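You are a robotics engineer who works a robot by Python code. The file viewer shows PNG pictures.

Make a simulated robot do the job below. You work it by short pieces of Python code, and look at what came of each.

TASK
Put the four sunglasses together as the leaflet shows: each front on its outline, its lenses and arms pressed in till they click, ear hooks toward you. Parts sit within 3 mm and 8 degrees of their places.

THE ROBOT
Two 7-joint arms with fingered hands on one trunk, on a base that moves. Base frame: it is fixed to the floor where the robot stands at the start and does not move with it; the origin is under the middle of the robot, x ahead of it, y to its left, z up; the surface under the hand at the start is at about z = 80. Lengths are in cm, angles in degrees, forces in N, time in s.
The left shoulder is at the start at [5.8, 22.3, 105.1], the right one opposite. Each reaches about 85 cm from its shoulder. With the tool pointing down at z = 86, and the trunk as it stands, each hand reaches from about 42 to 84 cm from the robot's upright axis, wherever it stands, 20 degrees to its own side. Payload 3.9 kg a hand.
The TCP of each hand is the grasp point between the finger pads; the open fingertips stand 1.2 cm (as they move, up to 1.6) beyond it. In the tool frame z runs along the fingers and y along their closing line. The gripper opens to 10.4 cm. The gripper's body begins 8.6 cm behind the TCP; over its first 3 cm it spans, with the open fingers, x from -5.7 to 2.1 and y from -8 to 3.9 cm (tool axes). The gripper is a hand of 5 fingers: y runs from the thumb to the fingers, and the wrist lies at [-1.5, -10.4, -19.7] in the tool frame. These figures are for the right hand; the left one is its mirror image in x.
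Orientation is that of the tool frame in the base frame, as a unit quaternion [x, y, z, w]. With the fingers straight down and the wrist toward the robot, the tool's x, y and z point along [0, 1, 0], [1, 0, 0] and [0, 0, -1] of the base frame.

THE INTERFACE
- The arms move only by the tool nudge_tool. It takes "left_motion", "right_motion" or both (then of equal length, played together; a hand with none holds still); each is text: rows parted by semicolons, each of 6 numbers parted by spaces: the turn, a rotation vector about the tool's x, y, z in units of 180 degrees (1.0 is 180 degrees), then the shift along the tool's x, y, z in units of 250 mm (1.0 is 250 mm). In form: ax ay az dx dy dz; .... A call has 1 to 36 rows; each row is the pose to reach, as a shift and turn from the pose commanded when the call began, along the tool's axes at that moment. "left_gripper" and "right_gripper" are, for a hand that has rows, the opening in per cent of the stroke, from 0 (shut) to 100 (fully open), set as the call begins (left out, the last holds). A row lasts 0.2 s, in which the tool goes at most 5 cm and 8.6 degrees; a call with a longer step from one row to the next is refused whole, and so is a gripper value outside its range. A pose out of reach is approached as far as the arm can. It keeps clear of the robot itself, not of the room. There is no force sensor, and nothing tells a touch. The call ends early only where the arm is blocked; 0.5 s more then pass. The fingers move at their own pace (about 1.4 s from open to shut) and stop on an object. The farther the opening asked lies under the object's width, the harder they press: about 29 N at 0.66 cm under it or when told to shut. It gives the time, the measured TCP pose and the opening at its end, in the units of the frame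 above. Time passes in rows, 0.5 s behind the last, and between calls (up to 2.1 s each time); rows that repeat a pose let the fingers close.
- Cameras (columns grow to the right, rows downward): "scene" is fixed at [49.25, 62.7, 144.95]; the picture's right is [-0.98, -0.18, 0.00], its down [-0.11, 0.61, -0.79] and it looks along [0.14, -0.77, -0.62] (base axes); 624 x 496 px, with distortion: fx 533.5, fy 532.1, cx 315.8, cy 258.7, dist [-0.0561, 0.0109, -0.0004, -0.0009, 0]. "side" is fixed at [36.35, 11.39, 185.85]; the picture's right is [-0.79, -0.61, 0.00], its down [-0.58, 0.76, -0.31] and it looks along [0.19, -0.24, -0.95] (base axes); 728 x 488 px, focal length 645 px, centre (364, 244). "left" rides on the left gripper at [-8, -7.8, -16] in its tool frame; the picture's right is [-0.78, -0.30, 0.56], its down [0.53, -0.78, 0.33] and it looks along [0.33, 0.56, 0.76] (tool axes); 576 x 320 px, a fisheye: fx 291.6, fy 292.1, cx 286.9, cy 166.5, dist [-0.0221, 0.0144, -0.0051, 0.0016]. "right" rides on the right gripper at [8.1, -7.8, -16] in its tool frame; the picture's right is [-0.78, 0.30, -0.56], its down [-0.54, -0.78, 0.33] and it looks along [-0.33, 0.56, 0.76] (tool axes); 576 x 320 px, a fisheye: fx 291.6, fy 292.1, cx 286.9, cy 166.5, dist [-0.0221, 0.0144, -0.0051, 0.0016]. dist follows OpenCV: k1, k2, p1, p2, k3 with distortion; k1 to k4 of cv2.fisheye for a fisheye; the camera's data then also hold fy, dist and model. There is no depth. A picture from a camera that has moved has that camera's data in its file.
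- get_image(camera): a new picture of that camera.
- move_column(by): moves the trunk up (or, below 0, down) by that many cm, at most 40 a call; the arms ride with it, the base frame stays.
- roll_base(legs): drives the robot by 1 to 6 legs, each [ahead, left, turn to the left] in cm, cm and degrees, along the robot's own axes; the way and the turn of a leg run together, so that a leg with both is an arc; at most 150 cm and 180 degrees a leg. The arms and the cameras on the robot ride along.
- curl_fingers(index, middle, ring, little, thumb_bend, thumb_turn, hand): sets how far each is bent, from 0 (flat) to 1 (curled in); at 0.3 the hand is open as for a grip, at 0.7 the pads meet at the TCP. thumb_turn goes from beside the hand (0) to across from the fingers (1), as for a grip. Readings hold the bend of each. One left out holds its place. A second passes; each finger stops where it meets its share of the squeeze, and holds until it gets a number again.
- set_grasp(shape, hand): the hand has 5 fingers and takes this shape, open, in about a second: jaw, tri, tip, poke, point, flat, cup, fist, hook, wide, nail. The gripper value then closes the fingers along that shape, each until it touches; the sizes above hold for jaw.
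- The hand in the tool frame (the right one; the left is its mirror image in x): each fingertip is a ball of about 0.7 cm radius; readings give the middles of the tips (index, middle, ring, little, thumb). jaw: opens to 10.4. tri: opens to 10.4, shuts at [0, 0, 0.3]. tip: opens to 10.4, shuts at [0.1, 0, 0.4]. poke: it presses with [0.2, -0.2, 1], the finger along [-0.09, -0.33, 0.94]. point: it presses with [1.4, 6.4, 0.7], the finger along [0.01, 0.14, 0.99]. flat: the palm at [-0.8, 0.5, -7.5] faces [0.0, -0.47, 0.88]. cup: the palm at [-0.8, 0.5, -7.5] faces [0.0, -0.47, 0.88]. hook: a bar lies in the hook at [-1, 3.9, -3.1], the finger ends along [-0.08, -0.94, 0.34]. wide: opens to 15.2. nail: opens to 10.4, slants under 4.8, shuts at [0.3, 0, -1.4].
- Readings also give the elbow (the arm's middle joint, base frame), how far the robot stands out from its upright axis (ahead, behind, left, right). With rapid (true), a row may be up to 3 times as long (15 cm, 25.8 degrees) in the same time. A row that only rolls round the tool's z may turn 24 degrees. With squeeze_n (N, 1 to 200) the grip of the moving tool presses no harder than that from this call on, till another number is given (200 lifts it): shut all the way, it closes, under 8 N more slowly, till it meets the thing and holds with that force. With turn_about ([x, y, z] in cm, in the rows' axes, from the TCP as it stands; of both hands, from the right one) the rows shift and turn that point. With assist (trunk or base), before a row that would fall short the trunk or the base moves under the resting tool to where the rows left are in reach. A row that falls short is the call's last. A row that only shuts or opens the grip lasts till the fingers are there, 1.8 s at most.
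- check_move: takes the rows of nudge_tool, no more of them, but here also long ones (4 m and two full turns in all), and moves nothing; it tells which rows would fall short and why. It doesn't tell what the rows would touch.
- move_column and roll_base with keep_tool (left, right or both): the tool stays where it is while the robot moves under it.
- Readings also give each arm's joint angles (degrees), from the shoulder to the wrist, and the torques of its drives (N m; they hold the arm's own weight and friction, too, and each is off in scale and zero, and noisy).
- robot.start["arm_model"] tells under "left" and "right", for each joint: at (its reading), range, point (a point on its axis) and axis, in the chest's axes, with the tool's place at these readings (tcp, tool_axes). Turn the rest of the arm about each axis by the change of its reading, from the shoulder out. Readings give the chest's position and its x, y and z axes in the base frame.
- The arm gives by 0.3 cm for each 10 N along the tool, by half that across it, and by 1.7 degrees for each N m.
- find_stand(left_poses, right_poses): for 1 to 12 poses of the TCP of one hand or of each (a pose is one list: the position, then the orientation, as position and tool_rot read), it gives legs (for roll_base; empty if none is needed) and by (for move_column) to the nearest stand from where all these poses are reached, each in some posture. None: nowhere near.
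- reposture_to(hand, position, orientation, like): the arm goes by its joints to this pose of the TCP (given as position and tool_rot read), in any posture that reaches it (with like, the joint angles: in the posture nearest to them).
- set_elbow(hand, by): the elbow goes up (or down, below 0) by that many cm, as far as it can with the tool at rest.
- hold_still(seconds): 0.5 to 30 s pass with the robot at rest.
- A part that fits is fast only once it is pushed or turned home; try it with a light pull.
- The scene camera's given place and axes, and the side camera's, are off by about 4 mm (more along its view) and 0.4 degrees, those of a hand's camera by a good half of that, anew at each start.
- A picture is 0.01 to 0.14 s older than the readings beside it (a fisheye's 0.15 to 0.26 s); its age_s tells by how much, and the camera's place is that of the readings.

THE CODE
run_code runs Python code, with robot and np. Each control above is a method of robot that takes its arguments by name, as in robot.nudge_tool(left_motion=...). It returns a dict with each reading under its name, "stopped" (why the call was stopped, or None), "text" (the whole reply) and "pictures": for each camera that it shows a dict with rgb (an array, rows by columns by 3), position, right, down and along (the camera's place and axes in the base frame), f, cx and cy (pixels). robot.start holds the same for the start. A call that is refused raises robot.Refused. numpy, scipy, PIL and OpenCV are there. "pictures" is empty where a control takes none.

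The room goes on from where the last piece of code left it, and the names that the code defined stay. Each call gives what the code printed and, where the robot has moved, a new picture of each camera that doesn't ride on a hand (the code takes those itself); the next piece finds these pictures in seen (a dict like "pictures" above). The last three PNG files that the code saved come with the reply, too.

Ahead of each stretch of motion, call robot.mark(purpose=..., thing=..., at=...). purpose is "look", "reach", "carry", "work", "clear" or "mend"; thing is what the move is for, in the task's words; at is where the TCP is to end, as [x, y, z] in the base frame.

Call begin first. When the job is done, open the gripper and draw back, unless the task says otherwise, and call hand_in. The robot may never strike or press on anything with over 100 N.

Request:
begin()

```text
The code runs in /workdir/runs/start0.
time_s: 0.0
left_position: [43.6, -2.01, 112.29]
left_tool_rot: [0.707, 0.707, 0.001, 0.0]
left_gripper_width: 10.36
left_shape: jaw
left_bend: [0.3, 0.3, 0.3, 0.3, 0.3, 0.97]
left_fingertips: [[-0.57, 5.83, 0.28], [1.09, 5.93, 0.42], [2.79, 5.96, -0.04], [4.25, 5.74, -1.91], [0.06, -5.91, 0.21]]
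left_joint angles: [121.8, 10.7, -63.1, 97.7, 77.6, -115.2, 80.8]
left_joint torques: [13.86, 1.1, 4.26, -2.1, -0.74, 0.19, 0.09]
left_elbow: [35.73, 26.46, 118.1]
right_position: [33.94, -41.72, 105.38]
right_tool_rot: [0.707, 0.707, 0.002, 0.0]
right_gripper_width: 10.34
right_shape: jaw
right_bend: [0.3, 0.3, 0.3, 0.3, 0.3, 0.97]
right_fingertips: [[0.64, 5.79, 0.35], [-1.09, 5.86, 0.41], [-2.79, 5.91, -0.03], [-4.25, 5.7, -1.91], [-0.01, -5.87, 0.22]]
right_joint angles: [53.6, 124.7, -20.6, 122.4, 115.5, -63.3, 17.7]
right_joint torques: [1.43, 8.66, 5.97, -3.06, -0.21, 0.65, 0.06]
right_elbow: [-5.51, -49.63, 119.46]
trunk travel left (down, up): [-17.5, 21.6]
robot x, y, heading: [-0.23, -0.38, 0.0]
stands out: [51.2, 42.4, 33.0, 57.3]
chest position: [1.84, -0.2, 105.74]
chest axes: [[0.9859, 0.0003, -0.1671], [0.0, 1.0, 0.0019], [0.1671, -0.0018, 0.9859]]
at 0 s; pictures: scene, side
```

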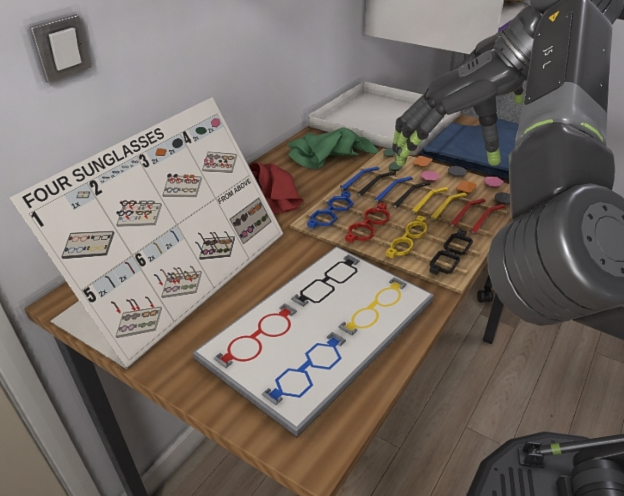

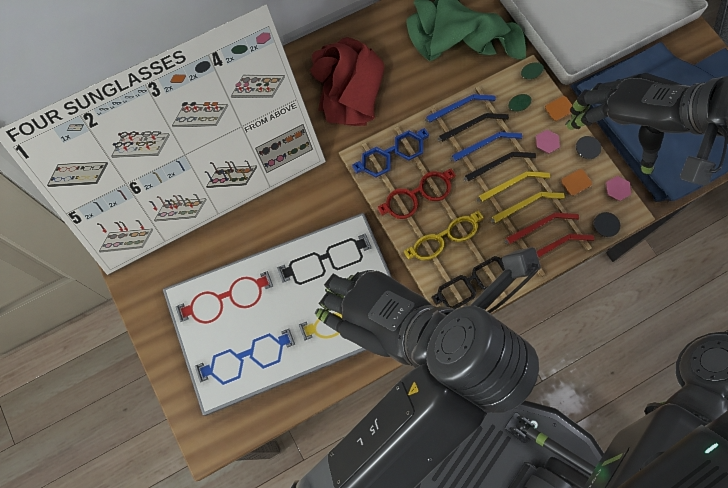

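```python
from PIL import Image
import cv2, os
print(robot.start.keys())
print(robot.start['arm_model'])
P=robot.start['pictures']
for k,v in P.items():
    print(k,{a:(b if a!='rgb' else b.shape) for a,b in v.items()})
def save(a,name,crop=None,s=1):
    im=Image.fromarray(np.asarray(a).astype(np.uint8))
    if crop: im=im.crop(crop)
    im=im.resize((int(im.width*s),int(im.height*s)),Image.LANCZOS)
    im.save(name)
save(P['scene']['rgb'],'a.png',(0,90,300,380),4)
save(P['side']['rgb'],'b.png',(0,0,340,280),4)
save(P['side']['rgb'],'c.png',(330,30,670,320),4)
```

```text
dict_keys(['stopped', 'text', 'time_s', 'left_position', 'left_tool_rot', 'left_gripper_width', 'left_shape', 'left_bend', 'left_fingertips', 'left_joint angles', 'left_joint torques', 'left_elbow', 'right_position', 'right_tool_rot', 'right_gripper_width', 'right_shape', 'right_bend', 'right_fingertips', 'right_joint angles', 'right_joint torques', 'right_elbow', 'trunk travel left (down, up)', 'robot x, y, heading', 'stands out', 'chest position', 'chest axes', 'pictures', 'arm_model'])
{'left': {'at': [121.84, 10.71, -63.07, 97.7, 77.58, -115.17, 80.77], 'range': [[-66.0, 170.0], [-23.0, 147.0], [-147.0, 147.0], [2.0, 144.0], [-164.0, 164.0], [-115.0, 115.0], [-172.0, 172.0]], 'point': [[3.94, 15.55, 0.03], [3.94, 22.5, 0.01], [12.14, 24.33, 5.11], [31.08, 26.86, 17.95], [30.68, 18.36, 22.97], [26.37, 0.01, 31.2], [30.37, 0.0, 27.42]], 'axis': [[-0.0003, -1.0, 0.0018], [-0.528, 0.0017, 0.8492], [-0.8345, -0.1865, -0.5185], [0.5421, -0.4465, -0.7119], [0.2096, 0.8922, -0.4], [-0.6781, -0.1621, -0.7169], [-0.7267, 0.0021, 0.6869]], 'slides': [False, False, False, False, False, False, False], 'tcp': [39.96, -1.54, 13.5], 'tool_axes': [[0.0003, 1.0, -0.0027], [0.986, 0.0002, 0.167], [0.167, -0.0027, -0.986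]]}, 'right': {'at': [53.61, 124.73, -20.62, 122.44, 115.46, -63.31, 17.67], 'range': [[-66.0, 170.0], [-23.0, 147.0], [-147.0, 147.0], [2.0, 144.0], [-164.0, 164.0], [-115.0, 115.0], [-172.0, 172.0]], 'point': [[3.93, -15.16, 0.08], [3.93, -22.11, 0.09], [-0.58, -30.18, 3.43], [-9.53, -49.41, 12.38], [-0.65, -48.38, 16.57], [18.09, -42.79, 22.93], [22.09, -42.8, 19.16]], 'axis': [[-0.0003, -1.0, 0.0018], [-0.5929, -0.0013, -0.8053], [-0.4591, -0.8211, 0.3393], [-0.4104, 0.5347, 0.7387], [0.9112, 0.2717, 0.3095], [0.2082, -0.9523, 0.2231], [0.7268, -0.002, -0.6868]], 'slides': [False, False, False, False, False, False, False], 'tcp': [31.69, -41.34, 5.23], 'tool_axes': [[0.0003, 1.0, -0.0025], [0.9859, 0.0001, 0.1672], [0.1672, -0.0025, -0.9859]]}}
scene {'position': array([ 49.25,  62.7 , 144.95]), 'right': array([-0.9842, -0.1772,  0.    ]), 'down': array([-0.1093,  0.6071, -0.7871]), 'along': array([ 0.1395, -0.7746, -0.6169]), 'f': 533.5, 'cx': 315.8, 'cy': 258.7, 'fy': 532.1, 'dist': array([-0.0561,  0.0109, -0.0004, -0.0009,  0.    ]), 'model': 'radial', 'age_s': 0.04, 'rgb': (496, 624, 3)}
right {'position': array([ 26.21, -33.77, 121.26]), 'right': array([ 0.295 , -0.7768,  0.5562]), 'down': array([-0.7774, -0.5336, -0.333 ]), 'along': array([ 0.5555, -0.3342, -0.7614]), 'f': 291.6, 'cx': 286.9, 'cy': 166.5, 'fy': 292.1, 'dist': array([-0.0221,  0.0144, -0.0051,  0.0016]), 'model': 'fisheye', 'age_s': 0.213, 'rgb': (320, 576, 3)}
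left {'position': array([ 35.94, -10.05, 128.26]), 'right': array([-0.297 , -0.776 , -0.5564]), 'down': array([-0.7772,  0.535 , -0.3312]), 'along': array([ 0.5547,  0.3341, -0.7621]), 'f': 291.6, 'cx': 286.9, 'cy': 166.5, 'fy': 292.1, 'dist': array([-0.0221,  0.0144, -0.0051,  0.0016]), 'model': 'fisheye', 'age_s': 0.21, 'rgb': (320, 576, 3)}
side {'position': array([ 36.35,  11.39, 185.85]), 'right': array([-0.7937, -0.6083,  0.    ]), 'down': array([-0.5791,  0.7556, -0.3061]), 'along': array([ 0.1862, -0.243 , -0.952 ]), 'f': 644.9, 'cx': 364.0, 'cy': 244.0, 'age_s': 0.041, 'rgb': (488, 728, 3)}
at 0 s; pictures: a.png, b.png, c.png
```

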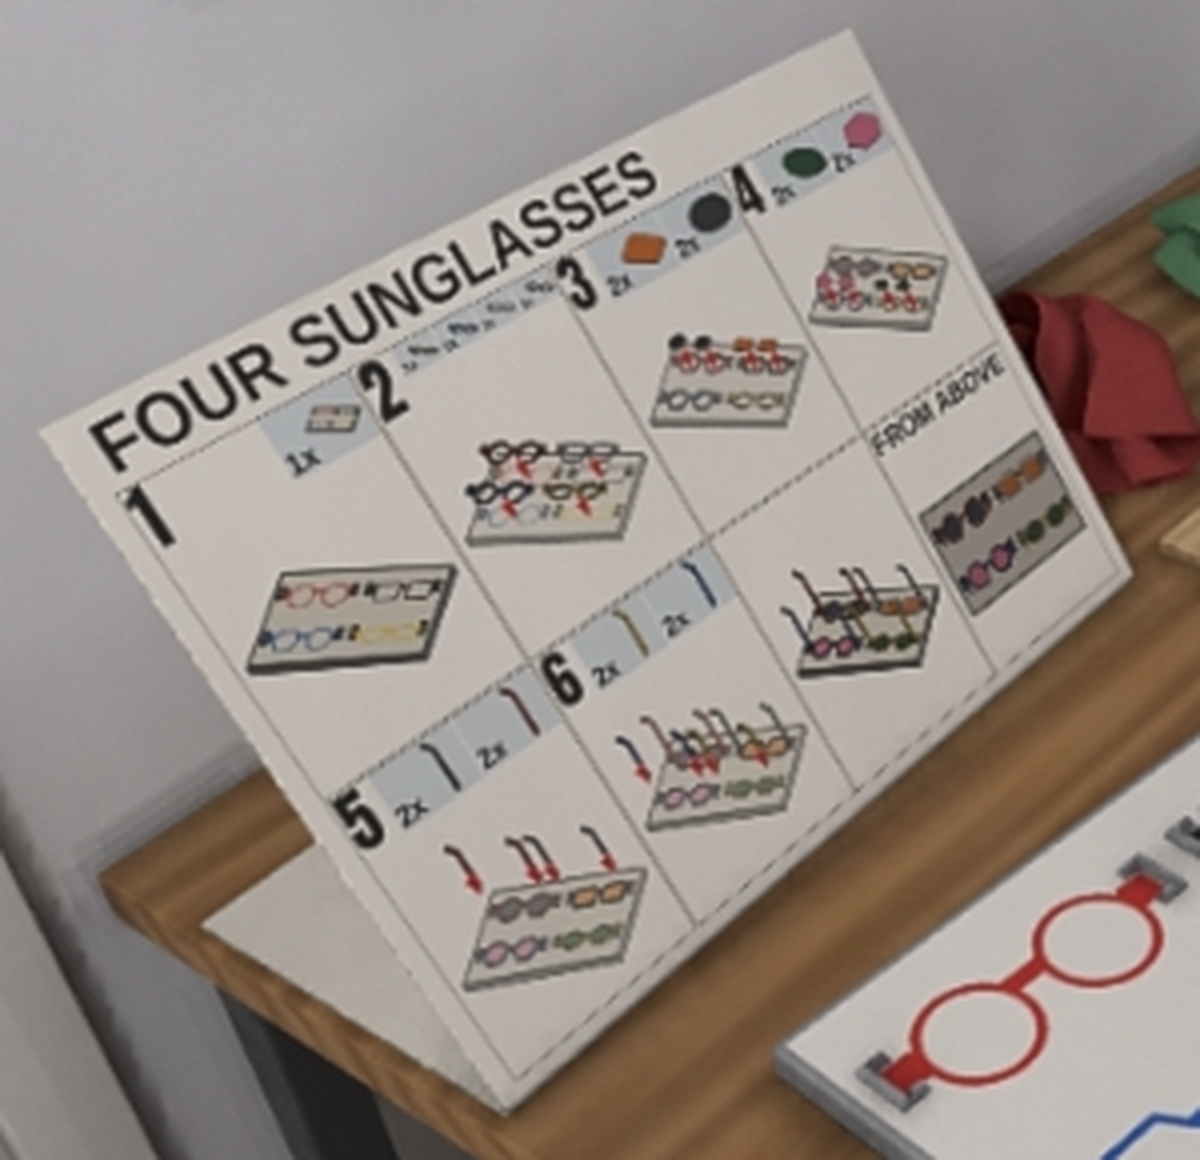

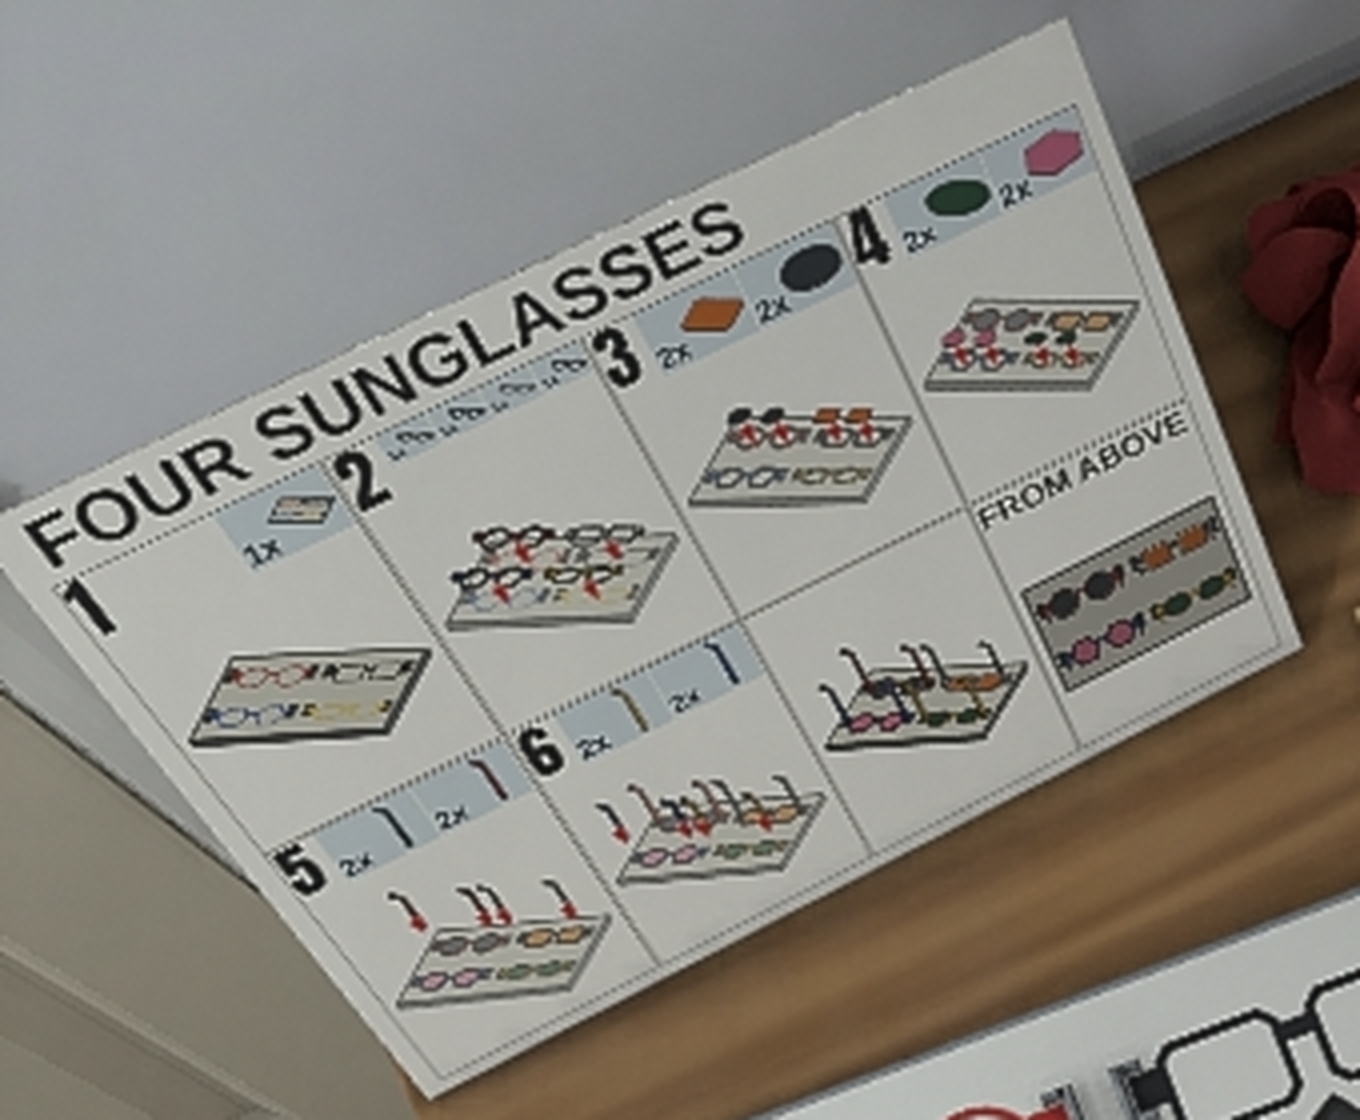

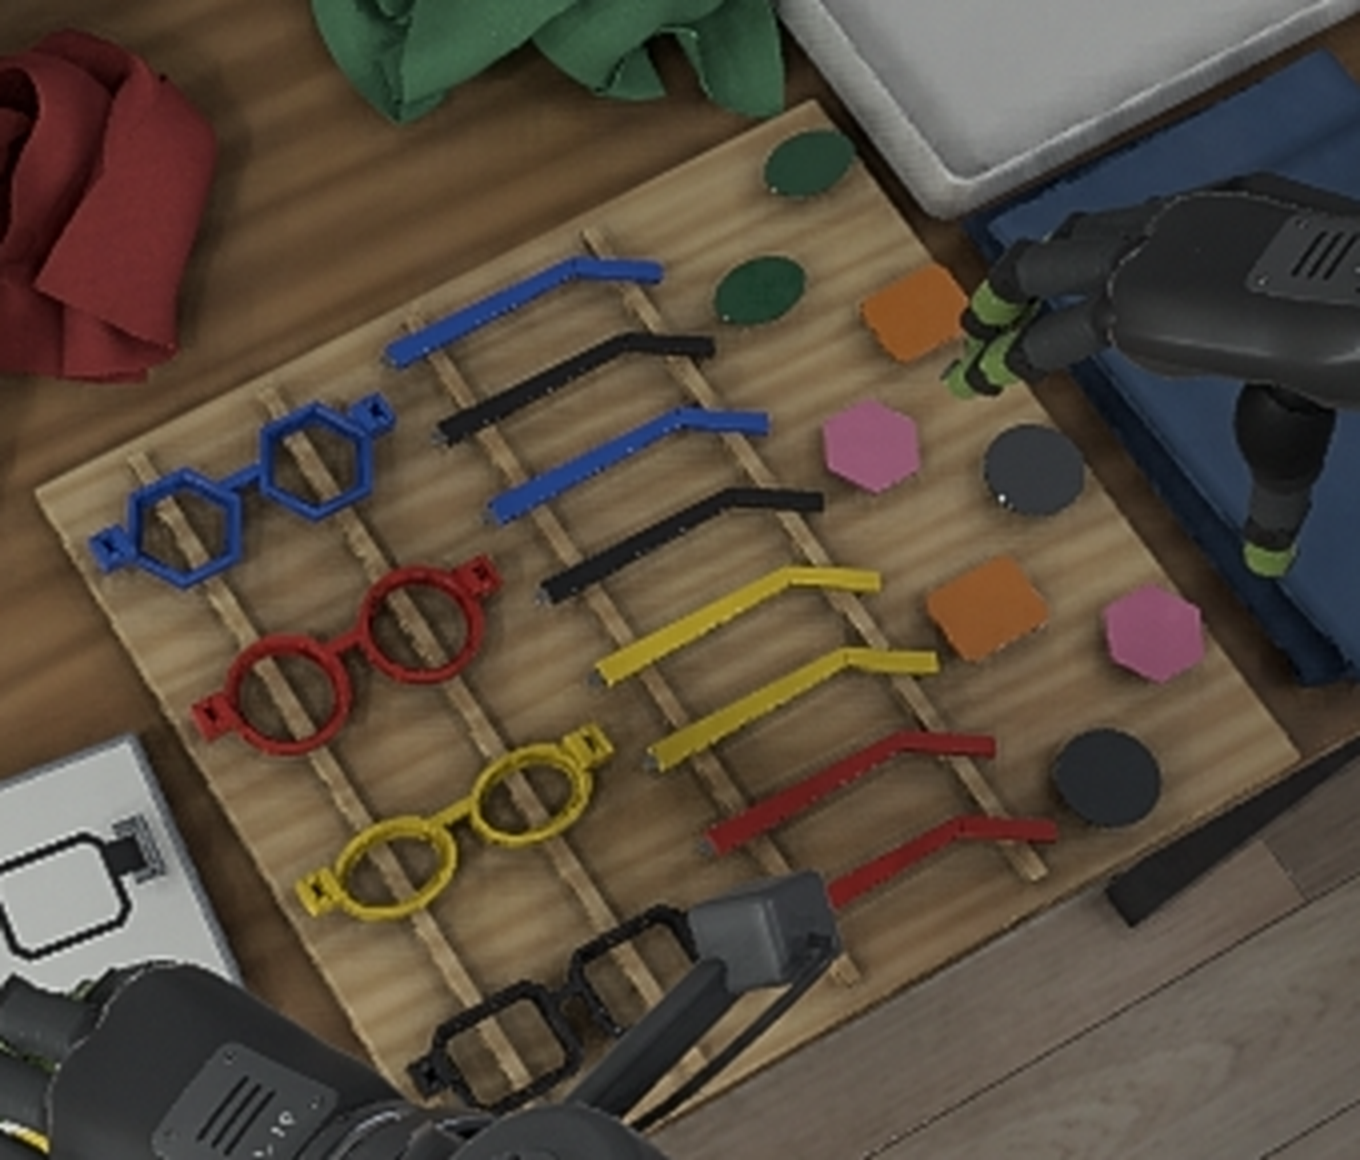

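```python
save(P['left']['rgb'],'a.png',None,2.5)
save(P['right']['rgb'],'b.png',None,2.5)
save(P['scene']['rgb'],'c.png',(180,130,530,450),4)
```

```text
at 0 s; pictures: a.png, b.png, c.png
```

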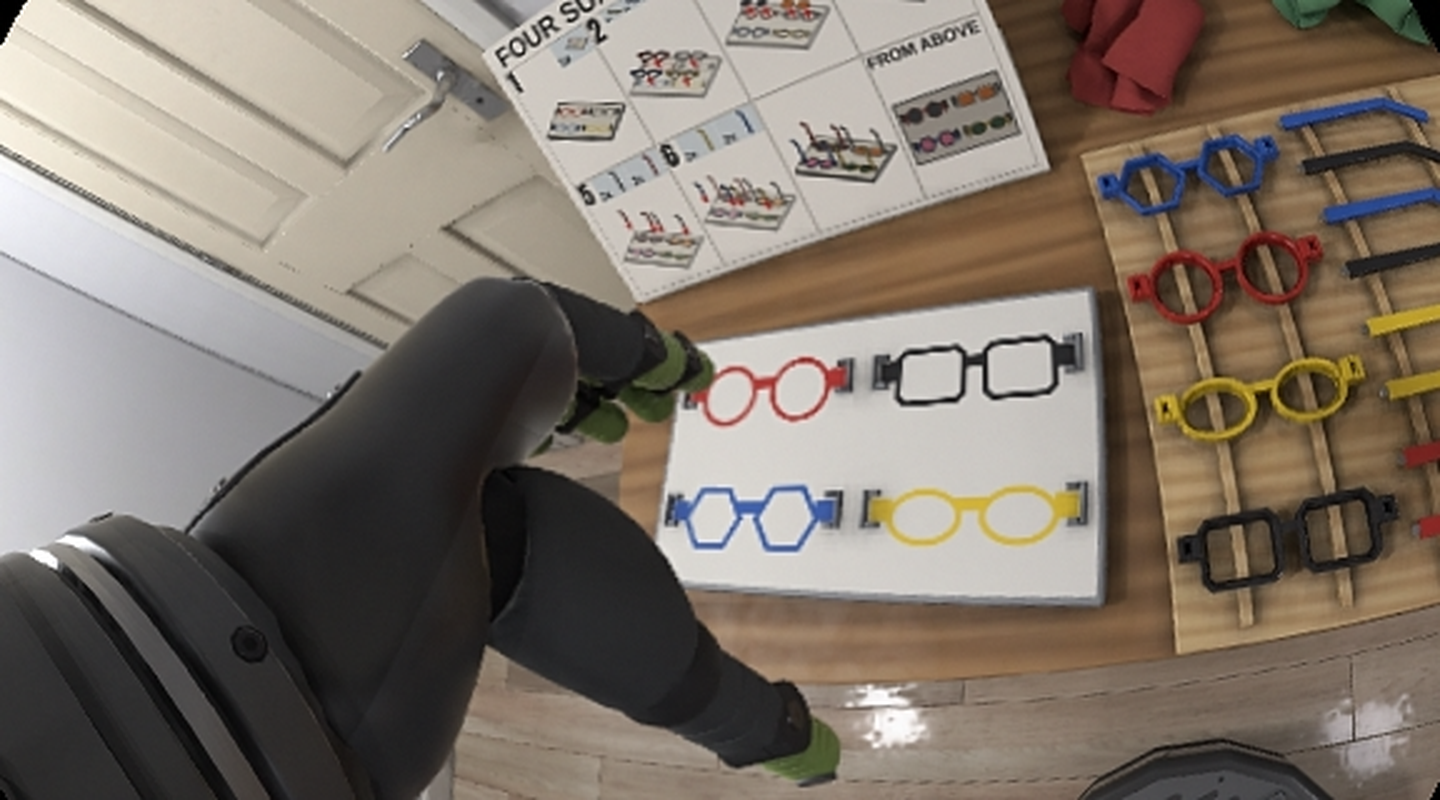

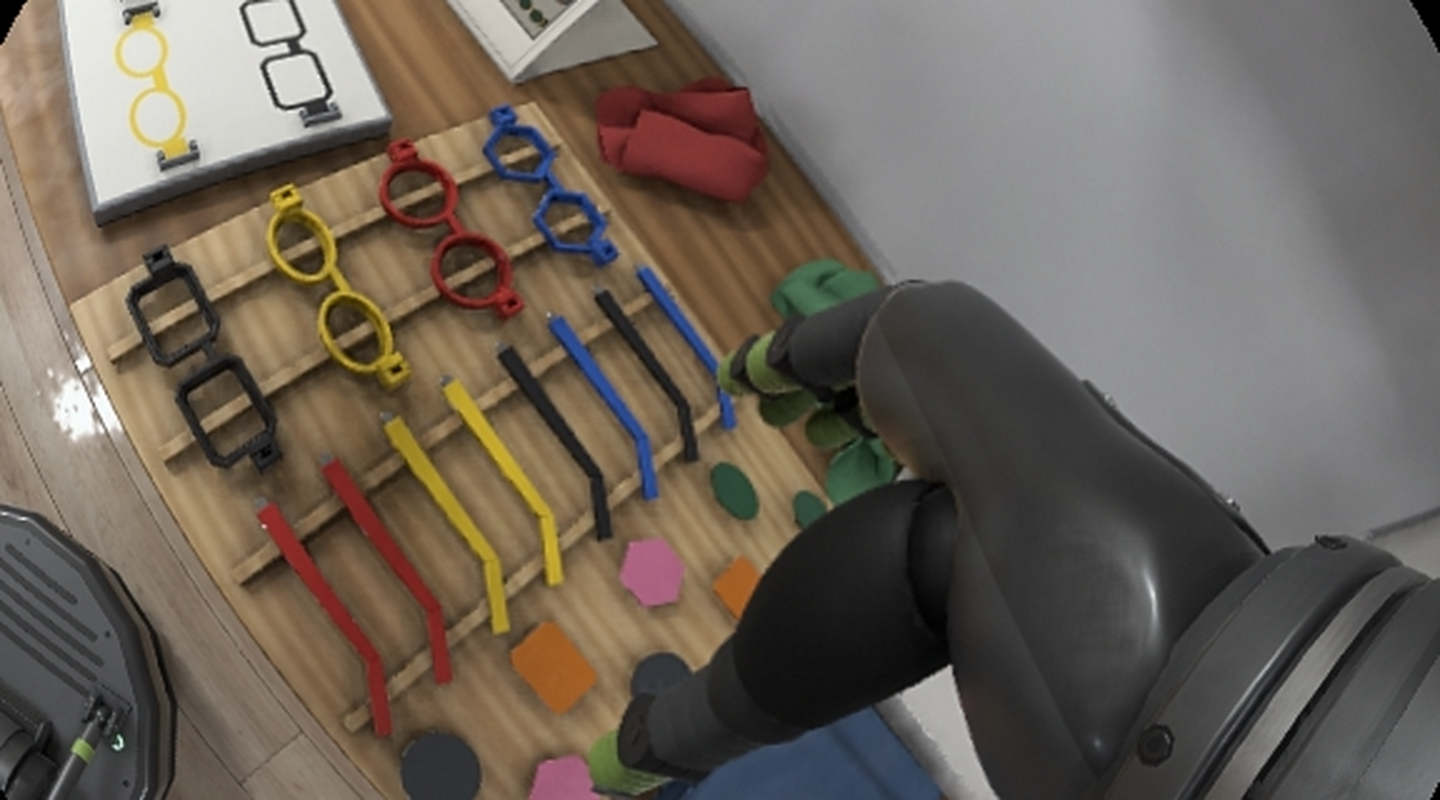

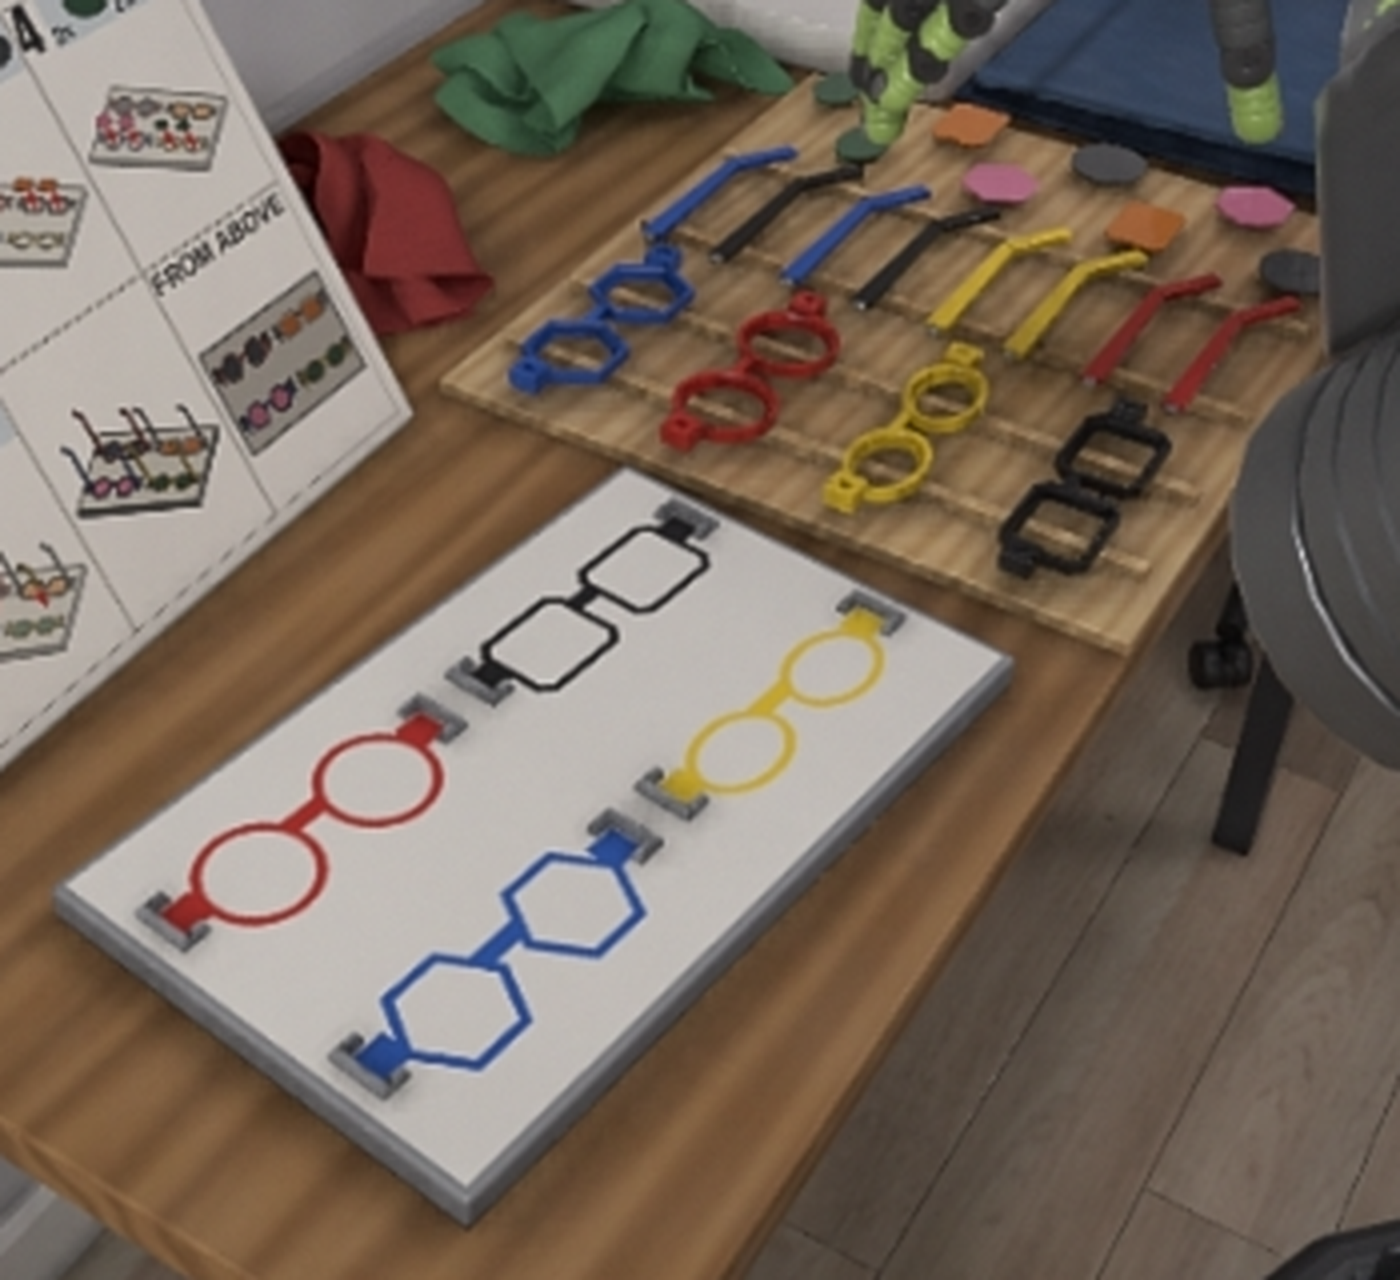

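```python
from scipy.spatial.transform import Rotation as Rot
from scipy.optimize import least_squares
from PIL import ImageDraw
def camR(c): return np.array([c['right'],c['down'],c['along']],float)
def proj(c,X):
    X=np.asarray(X,float); sh=X.shape[:-1]; X=X.reshape(-1,3)
    p=(X-np.asarray(c['position']))@camR(c).T
    fx=c['f']; fy=c.get('fy',fx); m=c.get('model')
    if m=='fisheye':
        r=np.hypot(p[:,0],p[:,1]); th=np.arctan2(r,p[:,2]); k=c['dist']
        td=th*(1+k[0]*th**2+k[1]*th**4+k[2]*th**6+k[3]*th**8)
        s=td/np.maximum(r,1e-9); x=p[:,0]*s; y=p[:,1]*s
    else:
        x=p[:,0]/p[:,2]; y=p[:,1]/p[:,2]
        if m=='radial':
            k1,k2,p1,p2,k3=c['dist']; r2=x*x+y*y; f=1+k1*r2+k2*r2**2+k3*r2**3
            x,y=x*f+2*p1*x*y+p2*(r2+2*x*x), y*f+p1*(r2+2*y*y)+2*p2*x*y
    return np.stack([fx*x+c['cx'],fy*y+c['cy']],-1).reshape(sh+(2,))
def ray(c,uv):
    uv=np.asarray(uv,float).reshape(-1,2)
    fx=c['f']; fy=c.get('fy',fx); m=c.get('model')
    x=(uv[:,0]-c['cx'])/fx; y=(uv[:,1]-c['cy'])/fy
    if m=='fisheye':
        td=np.hypot(x,y); th=td.copy(); k=c['dist']
        for _ in range(20): th=td/(1+k[0]*th**2+k[1]*th**4+k[2]*th**6+k[3]*th**8)
        s=np.sin(th)/np.maximum(td,1e-9); d=np.stack([x*s,y*s,np.cos(th)],-1)
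    else:
        if m=='radial':
            k1,k2,p1,p2,k3=c['dist']; x0,y0=x.copy(),y.copy()
            for _ in range(20):
                r2=x*x+y*y; f=1+k1*r2+k2*r2**2+k3*r2**3
                x,y=(x0-2*p1*x*y-p2*(r2+2*x*x))/f,(y0-p1*(r2+2*y*y)-2*p2*x*y)/f
        d=np.stack([x,y,np.ones_like(x)],-1); d/=np.linalg.norm(d,axis=1)[:,None]
    return d@camR(c)
def onz(c,uv,z):
    d=ray(c,uv); o=np.asarray(c['position']); t=(z-o[2])/d[:,2]
    return np.squeeze(o+d*t[:,None])
def tri(obs):
    A=np.zeros((3,3)); b=np.zeros(3)
    for c,uv in obs:
        d=ray(c,uv)[0]; M=np.eye(3)-np.outer(d,d); A+=M; b+=M@np.asarray(c['position'])
    X=np.linalg.solve(A,b)
    return X,[np.round(proj(c,X)-uv,1) for c,uv in obs]
def avg(cam,n=6):
    ims=[]
    for i in range(n):
        r=robot.get_image(camera=cam); c=r['pictures'][cam]; ims.append(c['rgb'].astype(np.float32))
    c=dict(c); c['rgb']=np.mean(ims,0); c['sd']=np.std(ims,0).mean()
    return c
def ortho(c,x0,x1,y0,y1,z,ppc=20):
    # up = +x, left = +y
    xs=x1-(np.arange(int((x1-x0)*ppc))+.5)/ppc; ys=y1-(np.arange(int((y1-y0)*ppc))+.5)/ppc
    X,Y=np.meshgrid(xs,ys,indexing='ij')
    uv=proj(c,np.stack([X,Y,np.full_like(X,z)],-1)).astype(np.float32)
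    return np.clip(cv2.remap(np.asarray(c['rgb'],np.float32),uv[...,0],uv[...,1],cv2.INTER_CUBIC),0,255)
C0={k:avg(k,8) for k in ['scene','side','left','right']}
print({k:v['sd'] for k,v in C0.items()})
# plate corners
o={'BR':[(C0['scene'],(180+1013/4-.5,130+660/4-.5)),(C0['left'],(1105/2.5-.5,603/2.5-.5)),(C0['right'],(97/2.5-.5,208/2.5-.5))],
'TR':[(C0['scene'],(180+625/4-.5,130+467/4-.5)),(C0['left'],(1093/2.5-.5,288/2.5-.5)),(C0['right'],(392/2.5-.5,118/2.5-.5)),(C0['side'],(330+134/4-.5,30+734/4-.5))],
'bTL':[(C0['scene'],(180+441/4-.5,130+382/4-.5)),(C0['left'],(1082/2.5-.5,155/2.5-.5)),(C0['right'],(535/2.5-.5,102/2.5-.5)),(C0['side'],(330+35/4-.5,30+491/4-.5))],
'pink':[(C0['scene'],(180+1001/4-.5,130+183/4-.5)),(C0['right'],(652/2.5-.5,572/2.5-.5)),(C0['side'],(330+871/4-.5,30+446/4-.5))],
'ysock':[(C0['scene'],(180+843/4-.5,130+488/4-.5)),(C0['left'],(1167/2.5-.5,410/2.5-.5)),(C0['right'],(285/2.5-.5,194/2.5-.5)),(C0['side'],(330+318/4-.5,30+892/4-.5))]}
for k,v in o.items(): print(k,tri(v))
save(ortho(C0['side'],15,80,-60,35,81,14),'a.png')
save(ortho(C0['left'],15,80,-60,35,81,14),'b.png')
save(ortho(C0['right'],15,80,-60,35,81,14),'c.png')
```

```text
{'scene': np.float32(0.6904648), 'side': np.float32(0.6904608), 'left': np.float32(4.73615), 'right': np.float32(4.6356244)}
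BR (array([41.49936041, -9.22590532, 82.64331834]), [array([-0.6, -0.4]), array([-0.1,  1. ]), array([0.4, 0.1])])
TR (array([ 60.07014744, -19.72382128,  82.54052079]), [array([0.4, 1.7]), array([-0.4,  0.8]), array([ 0.6, -1.6]), array([ 1.6, -1.9])])
bTL (array([ 70.79595013, -26.56385298,  81.57104476]), [array([0.2, 1.8]), array([-0.3,  0.5]), array([ 0.2, -1.5]), array([ 1.9, -2. ])])
pink (array([ 42.19045497, -49.86759274,  83.40965409]), [array([1.1, 1.8]), array([ 1.1, -3.3]), array([ 2.1, -1. ])])
ysock (array([ 49.49540947, -18.58520134,  83.55072906]), [array([0.3, 1.7]), array([-0.7,  1.1]), array([ 0.6, -1.8]), array([ 2. , -2.2])])
at 0 s; pictures: a.png, b.png, c.png
```

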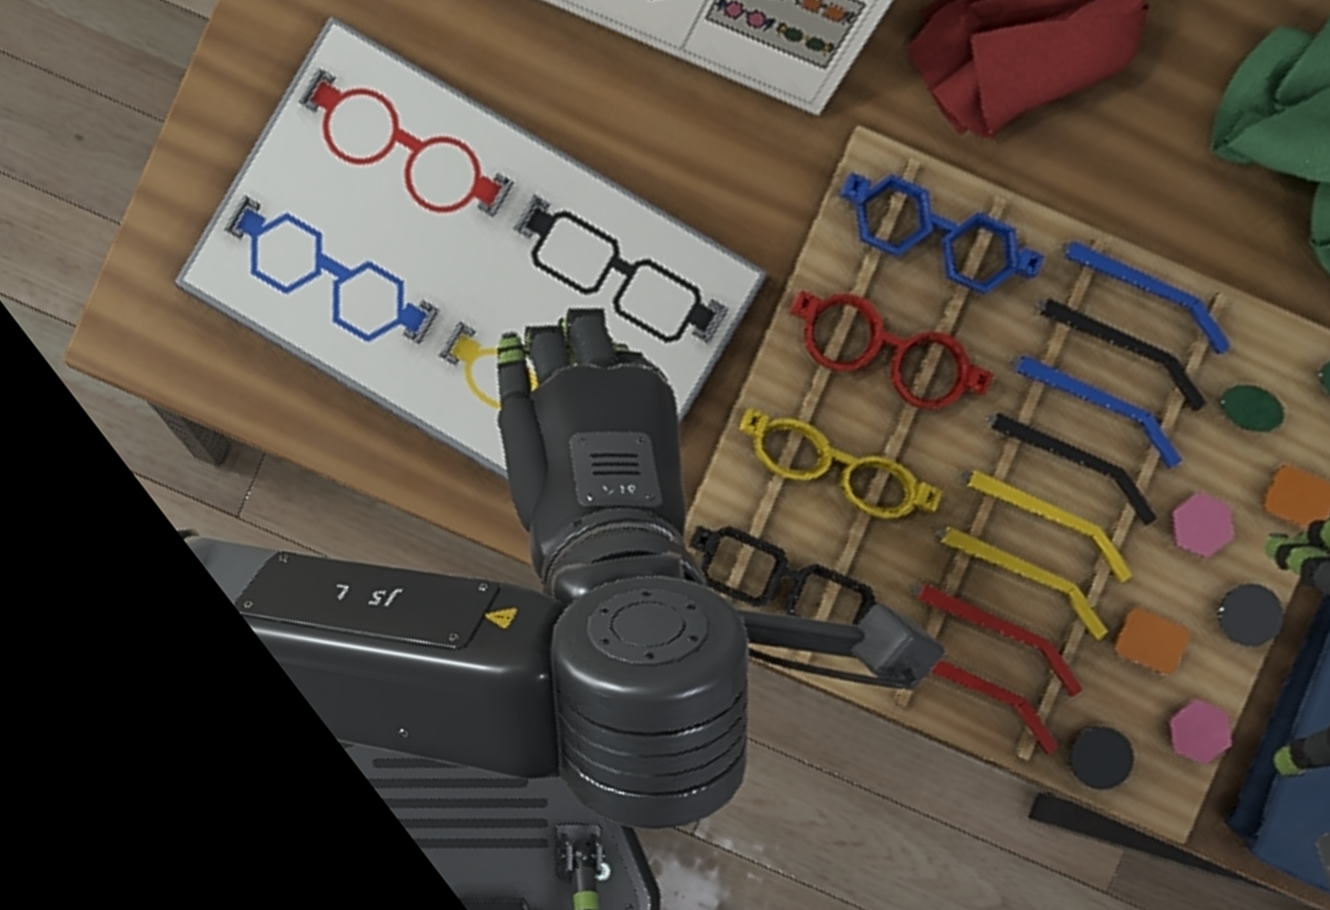

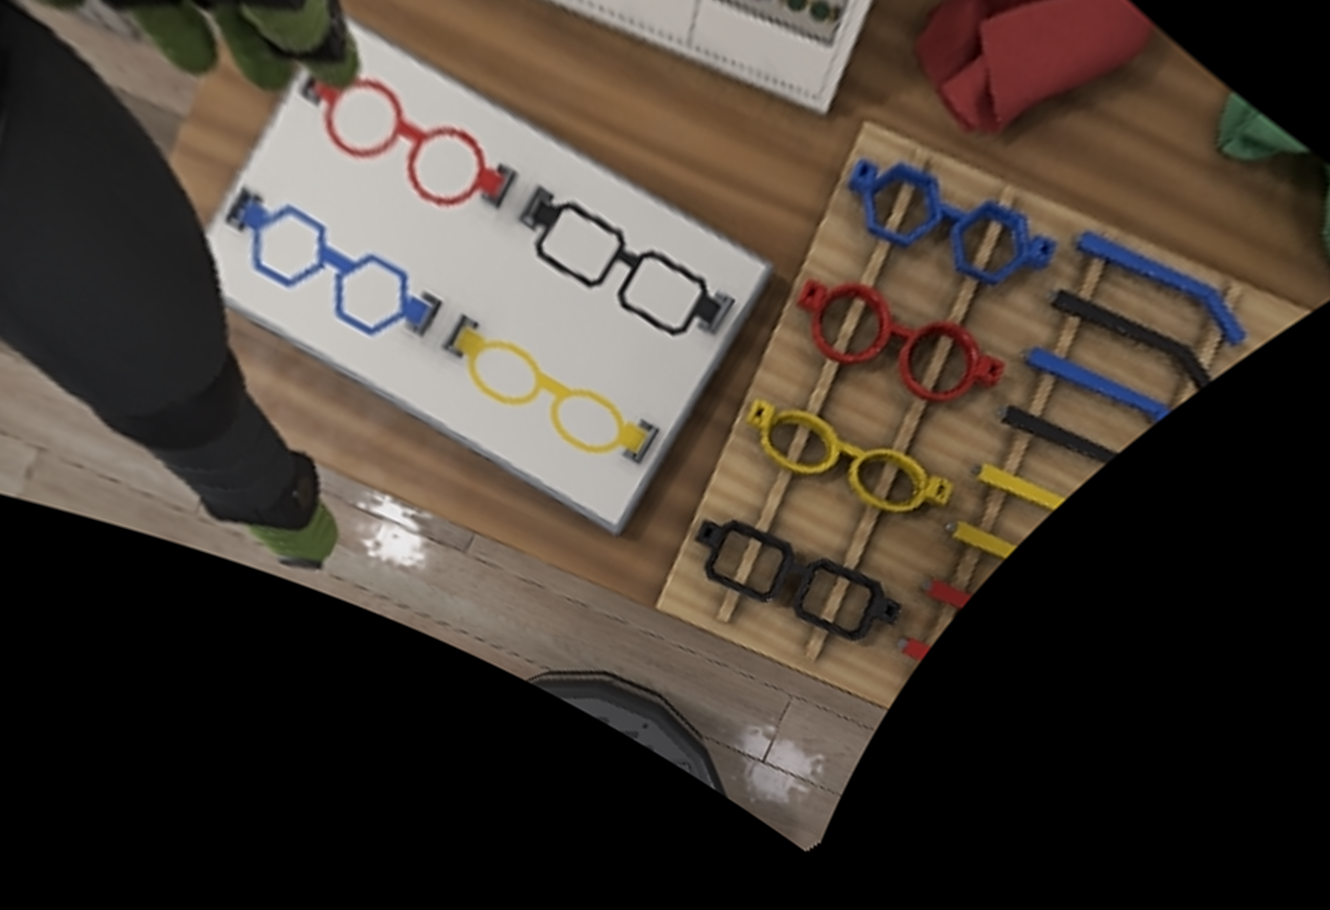

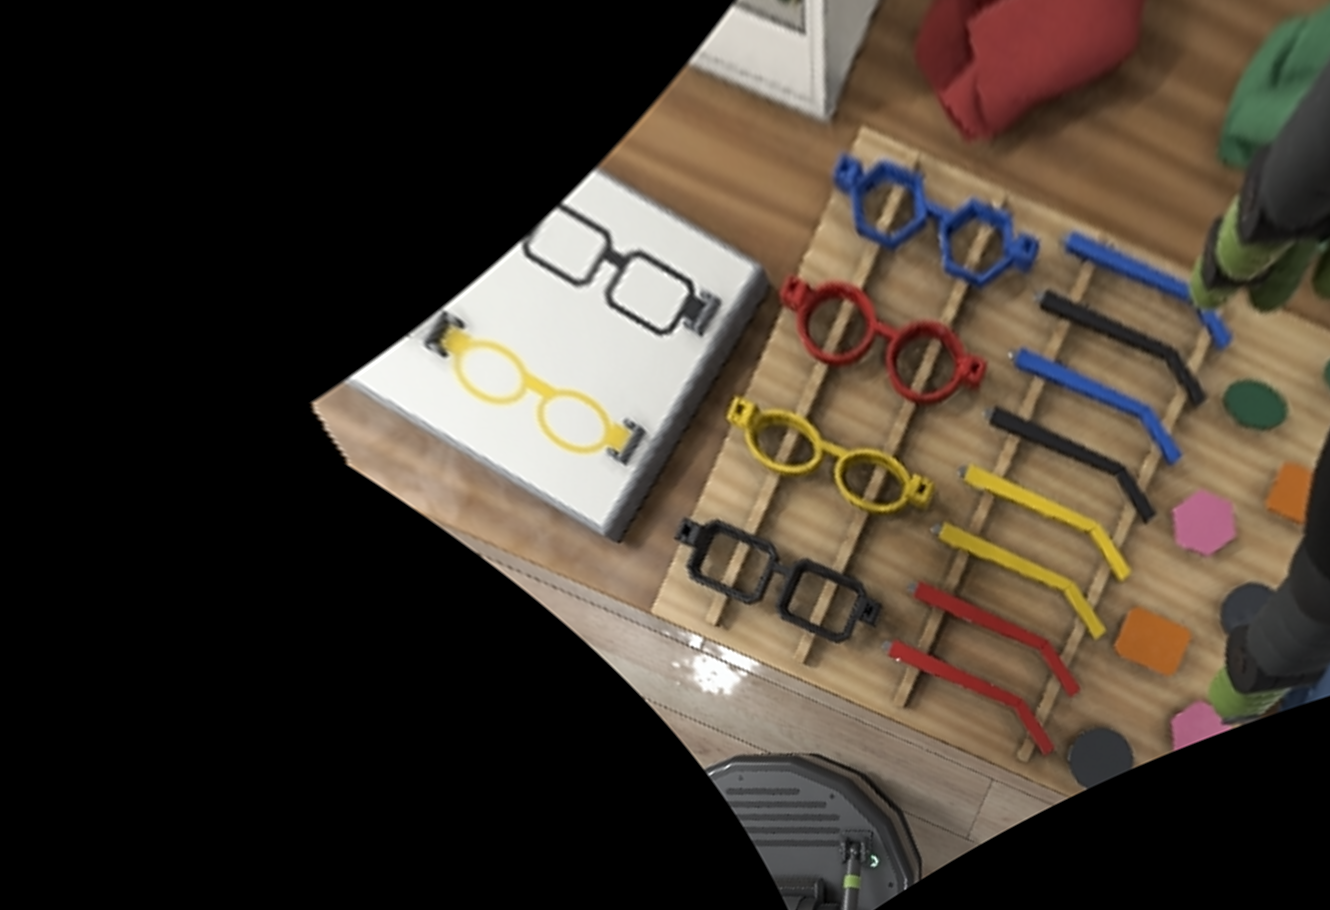

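```python
def zoom(c,box,s,name,gamma=1.0,grid=None,pts=None,lines=None):
    a=np.asarray(c['rgb'] if isinstance(c,dict) else c,np.float32)
    x0,y0,x1,y1=[int(v) for v in box]
    W=int((x1-x0)*s);H=int((y1-y0)*s)
    mx,my=np.meshgrid(x0+(np.arange(W)+.5)/s-.5,y0+(np.arange(H)+.5)/s-.5)
    b=cv2.remap(a,mx.astype(np.float32),my.astype(np.float32),cv2.INTER_CUBIC)
    b=255*(np.clip(b,0,255)/255)**gamma
    im=Image.fromarray(b.astype(np.uint8)); d=ImageDraw.Draw(im)
    T=lambda p:((p[0]-x0+.5)*s,(p[1]-y0+.5)*s)
    if grid:
        for x in range(-(-x0//grid)*grid,x1,grid): d.line([T((x,y0)),(T((x,y0))[0],12)],fill=(0,255,255)); d.text((T((x,y0))[0]+2,12),str(x),fill=(0,255,255))
        for y in range(-(-y0//grid)*grid,y1,grid): d.line([T((x0,y)),(12,T((x0,y))[1])],fill=(0,255,255)); d.text((14,T((x0,y))[1]-4),str(y),fill=(0,255,255))
    if pts is not None:
        for p in np.asarray(pts).reshape(-1,2):
            x,y=T(p); d.ellipse([x-1.5,y-1.5,x+1.5,y+1.5],fill=(0,255,0))
    if lines is not None:
        for L in lines: d.line([T(p) for p in L],fill=(0,255,255),width=1)
    if name: im.save(name)
    return im
zoom(C0['right'],(30,30,230,200),7,'a.png',0.8)
zoom(C0['right'],(80,150,290,320),7,'b.png',0.8)
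zoom(C0['left'],(420,30,576,250),6,'c.png',0.8)
```

```text
at 0 s; pictures: a.png, b.png, c.png
```

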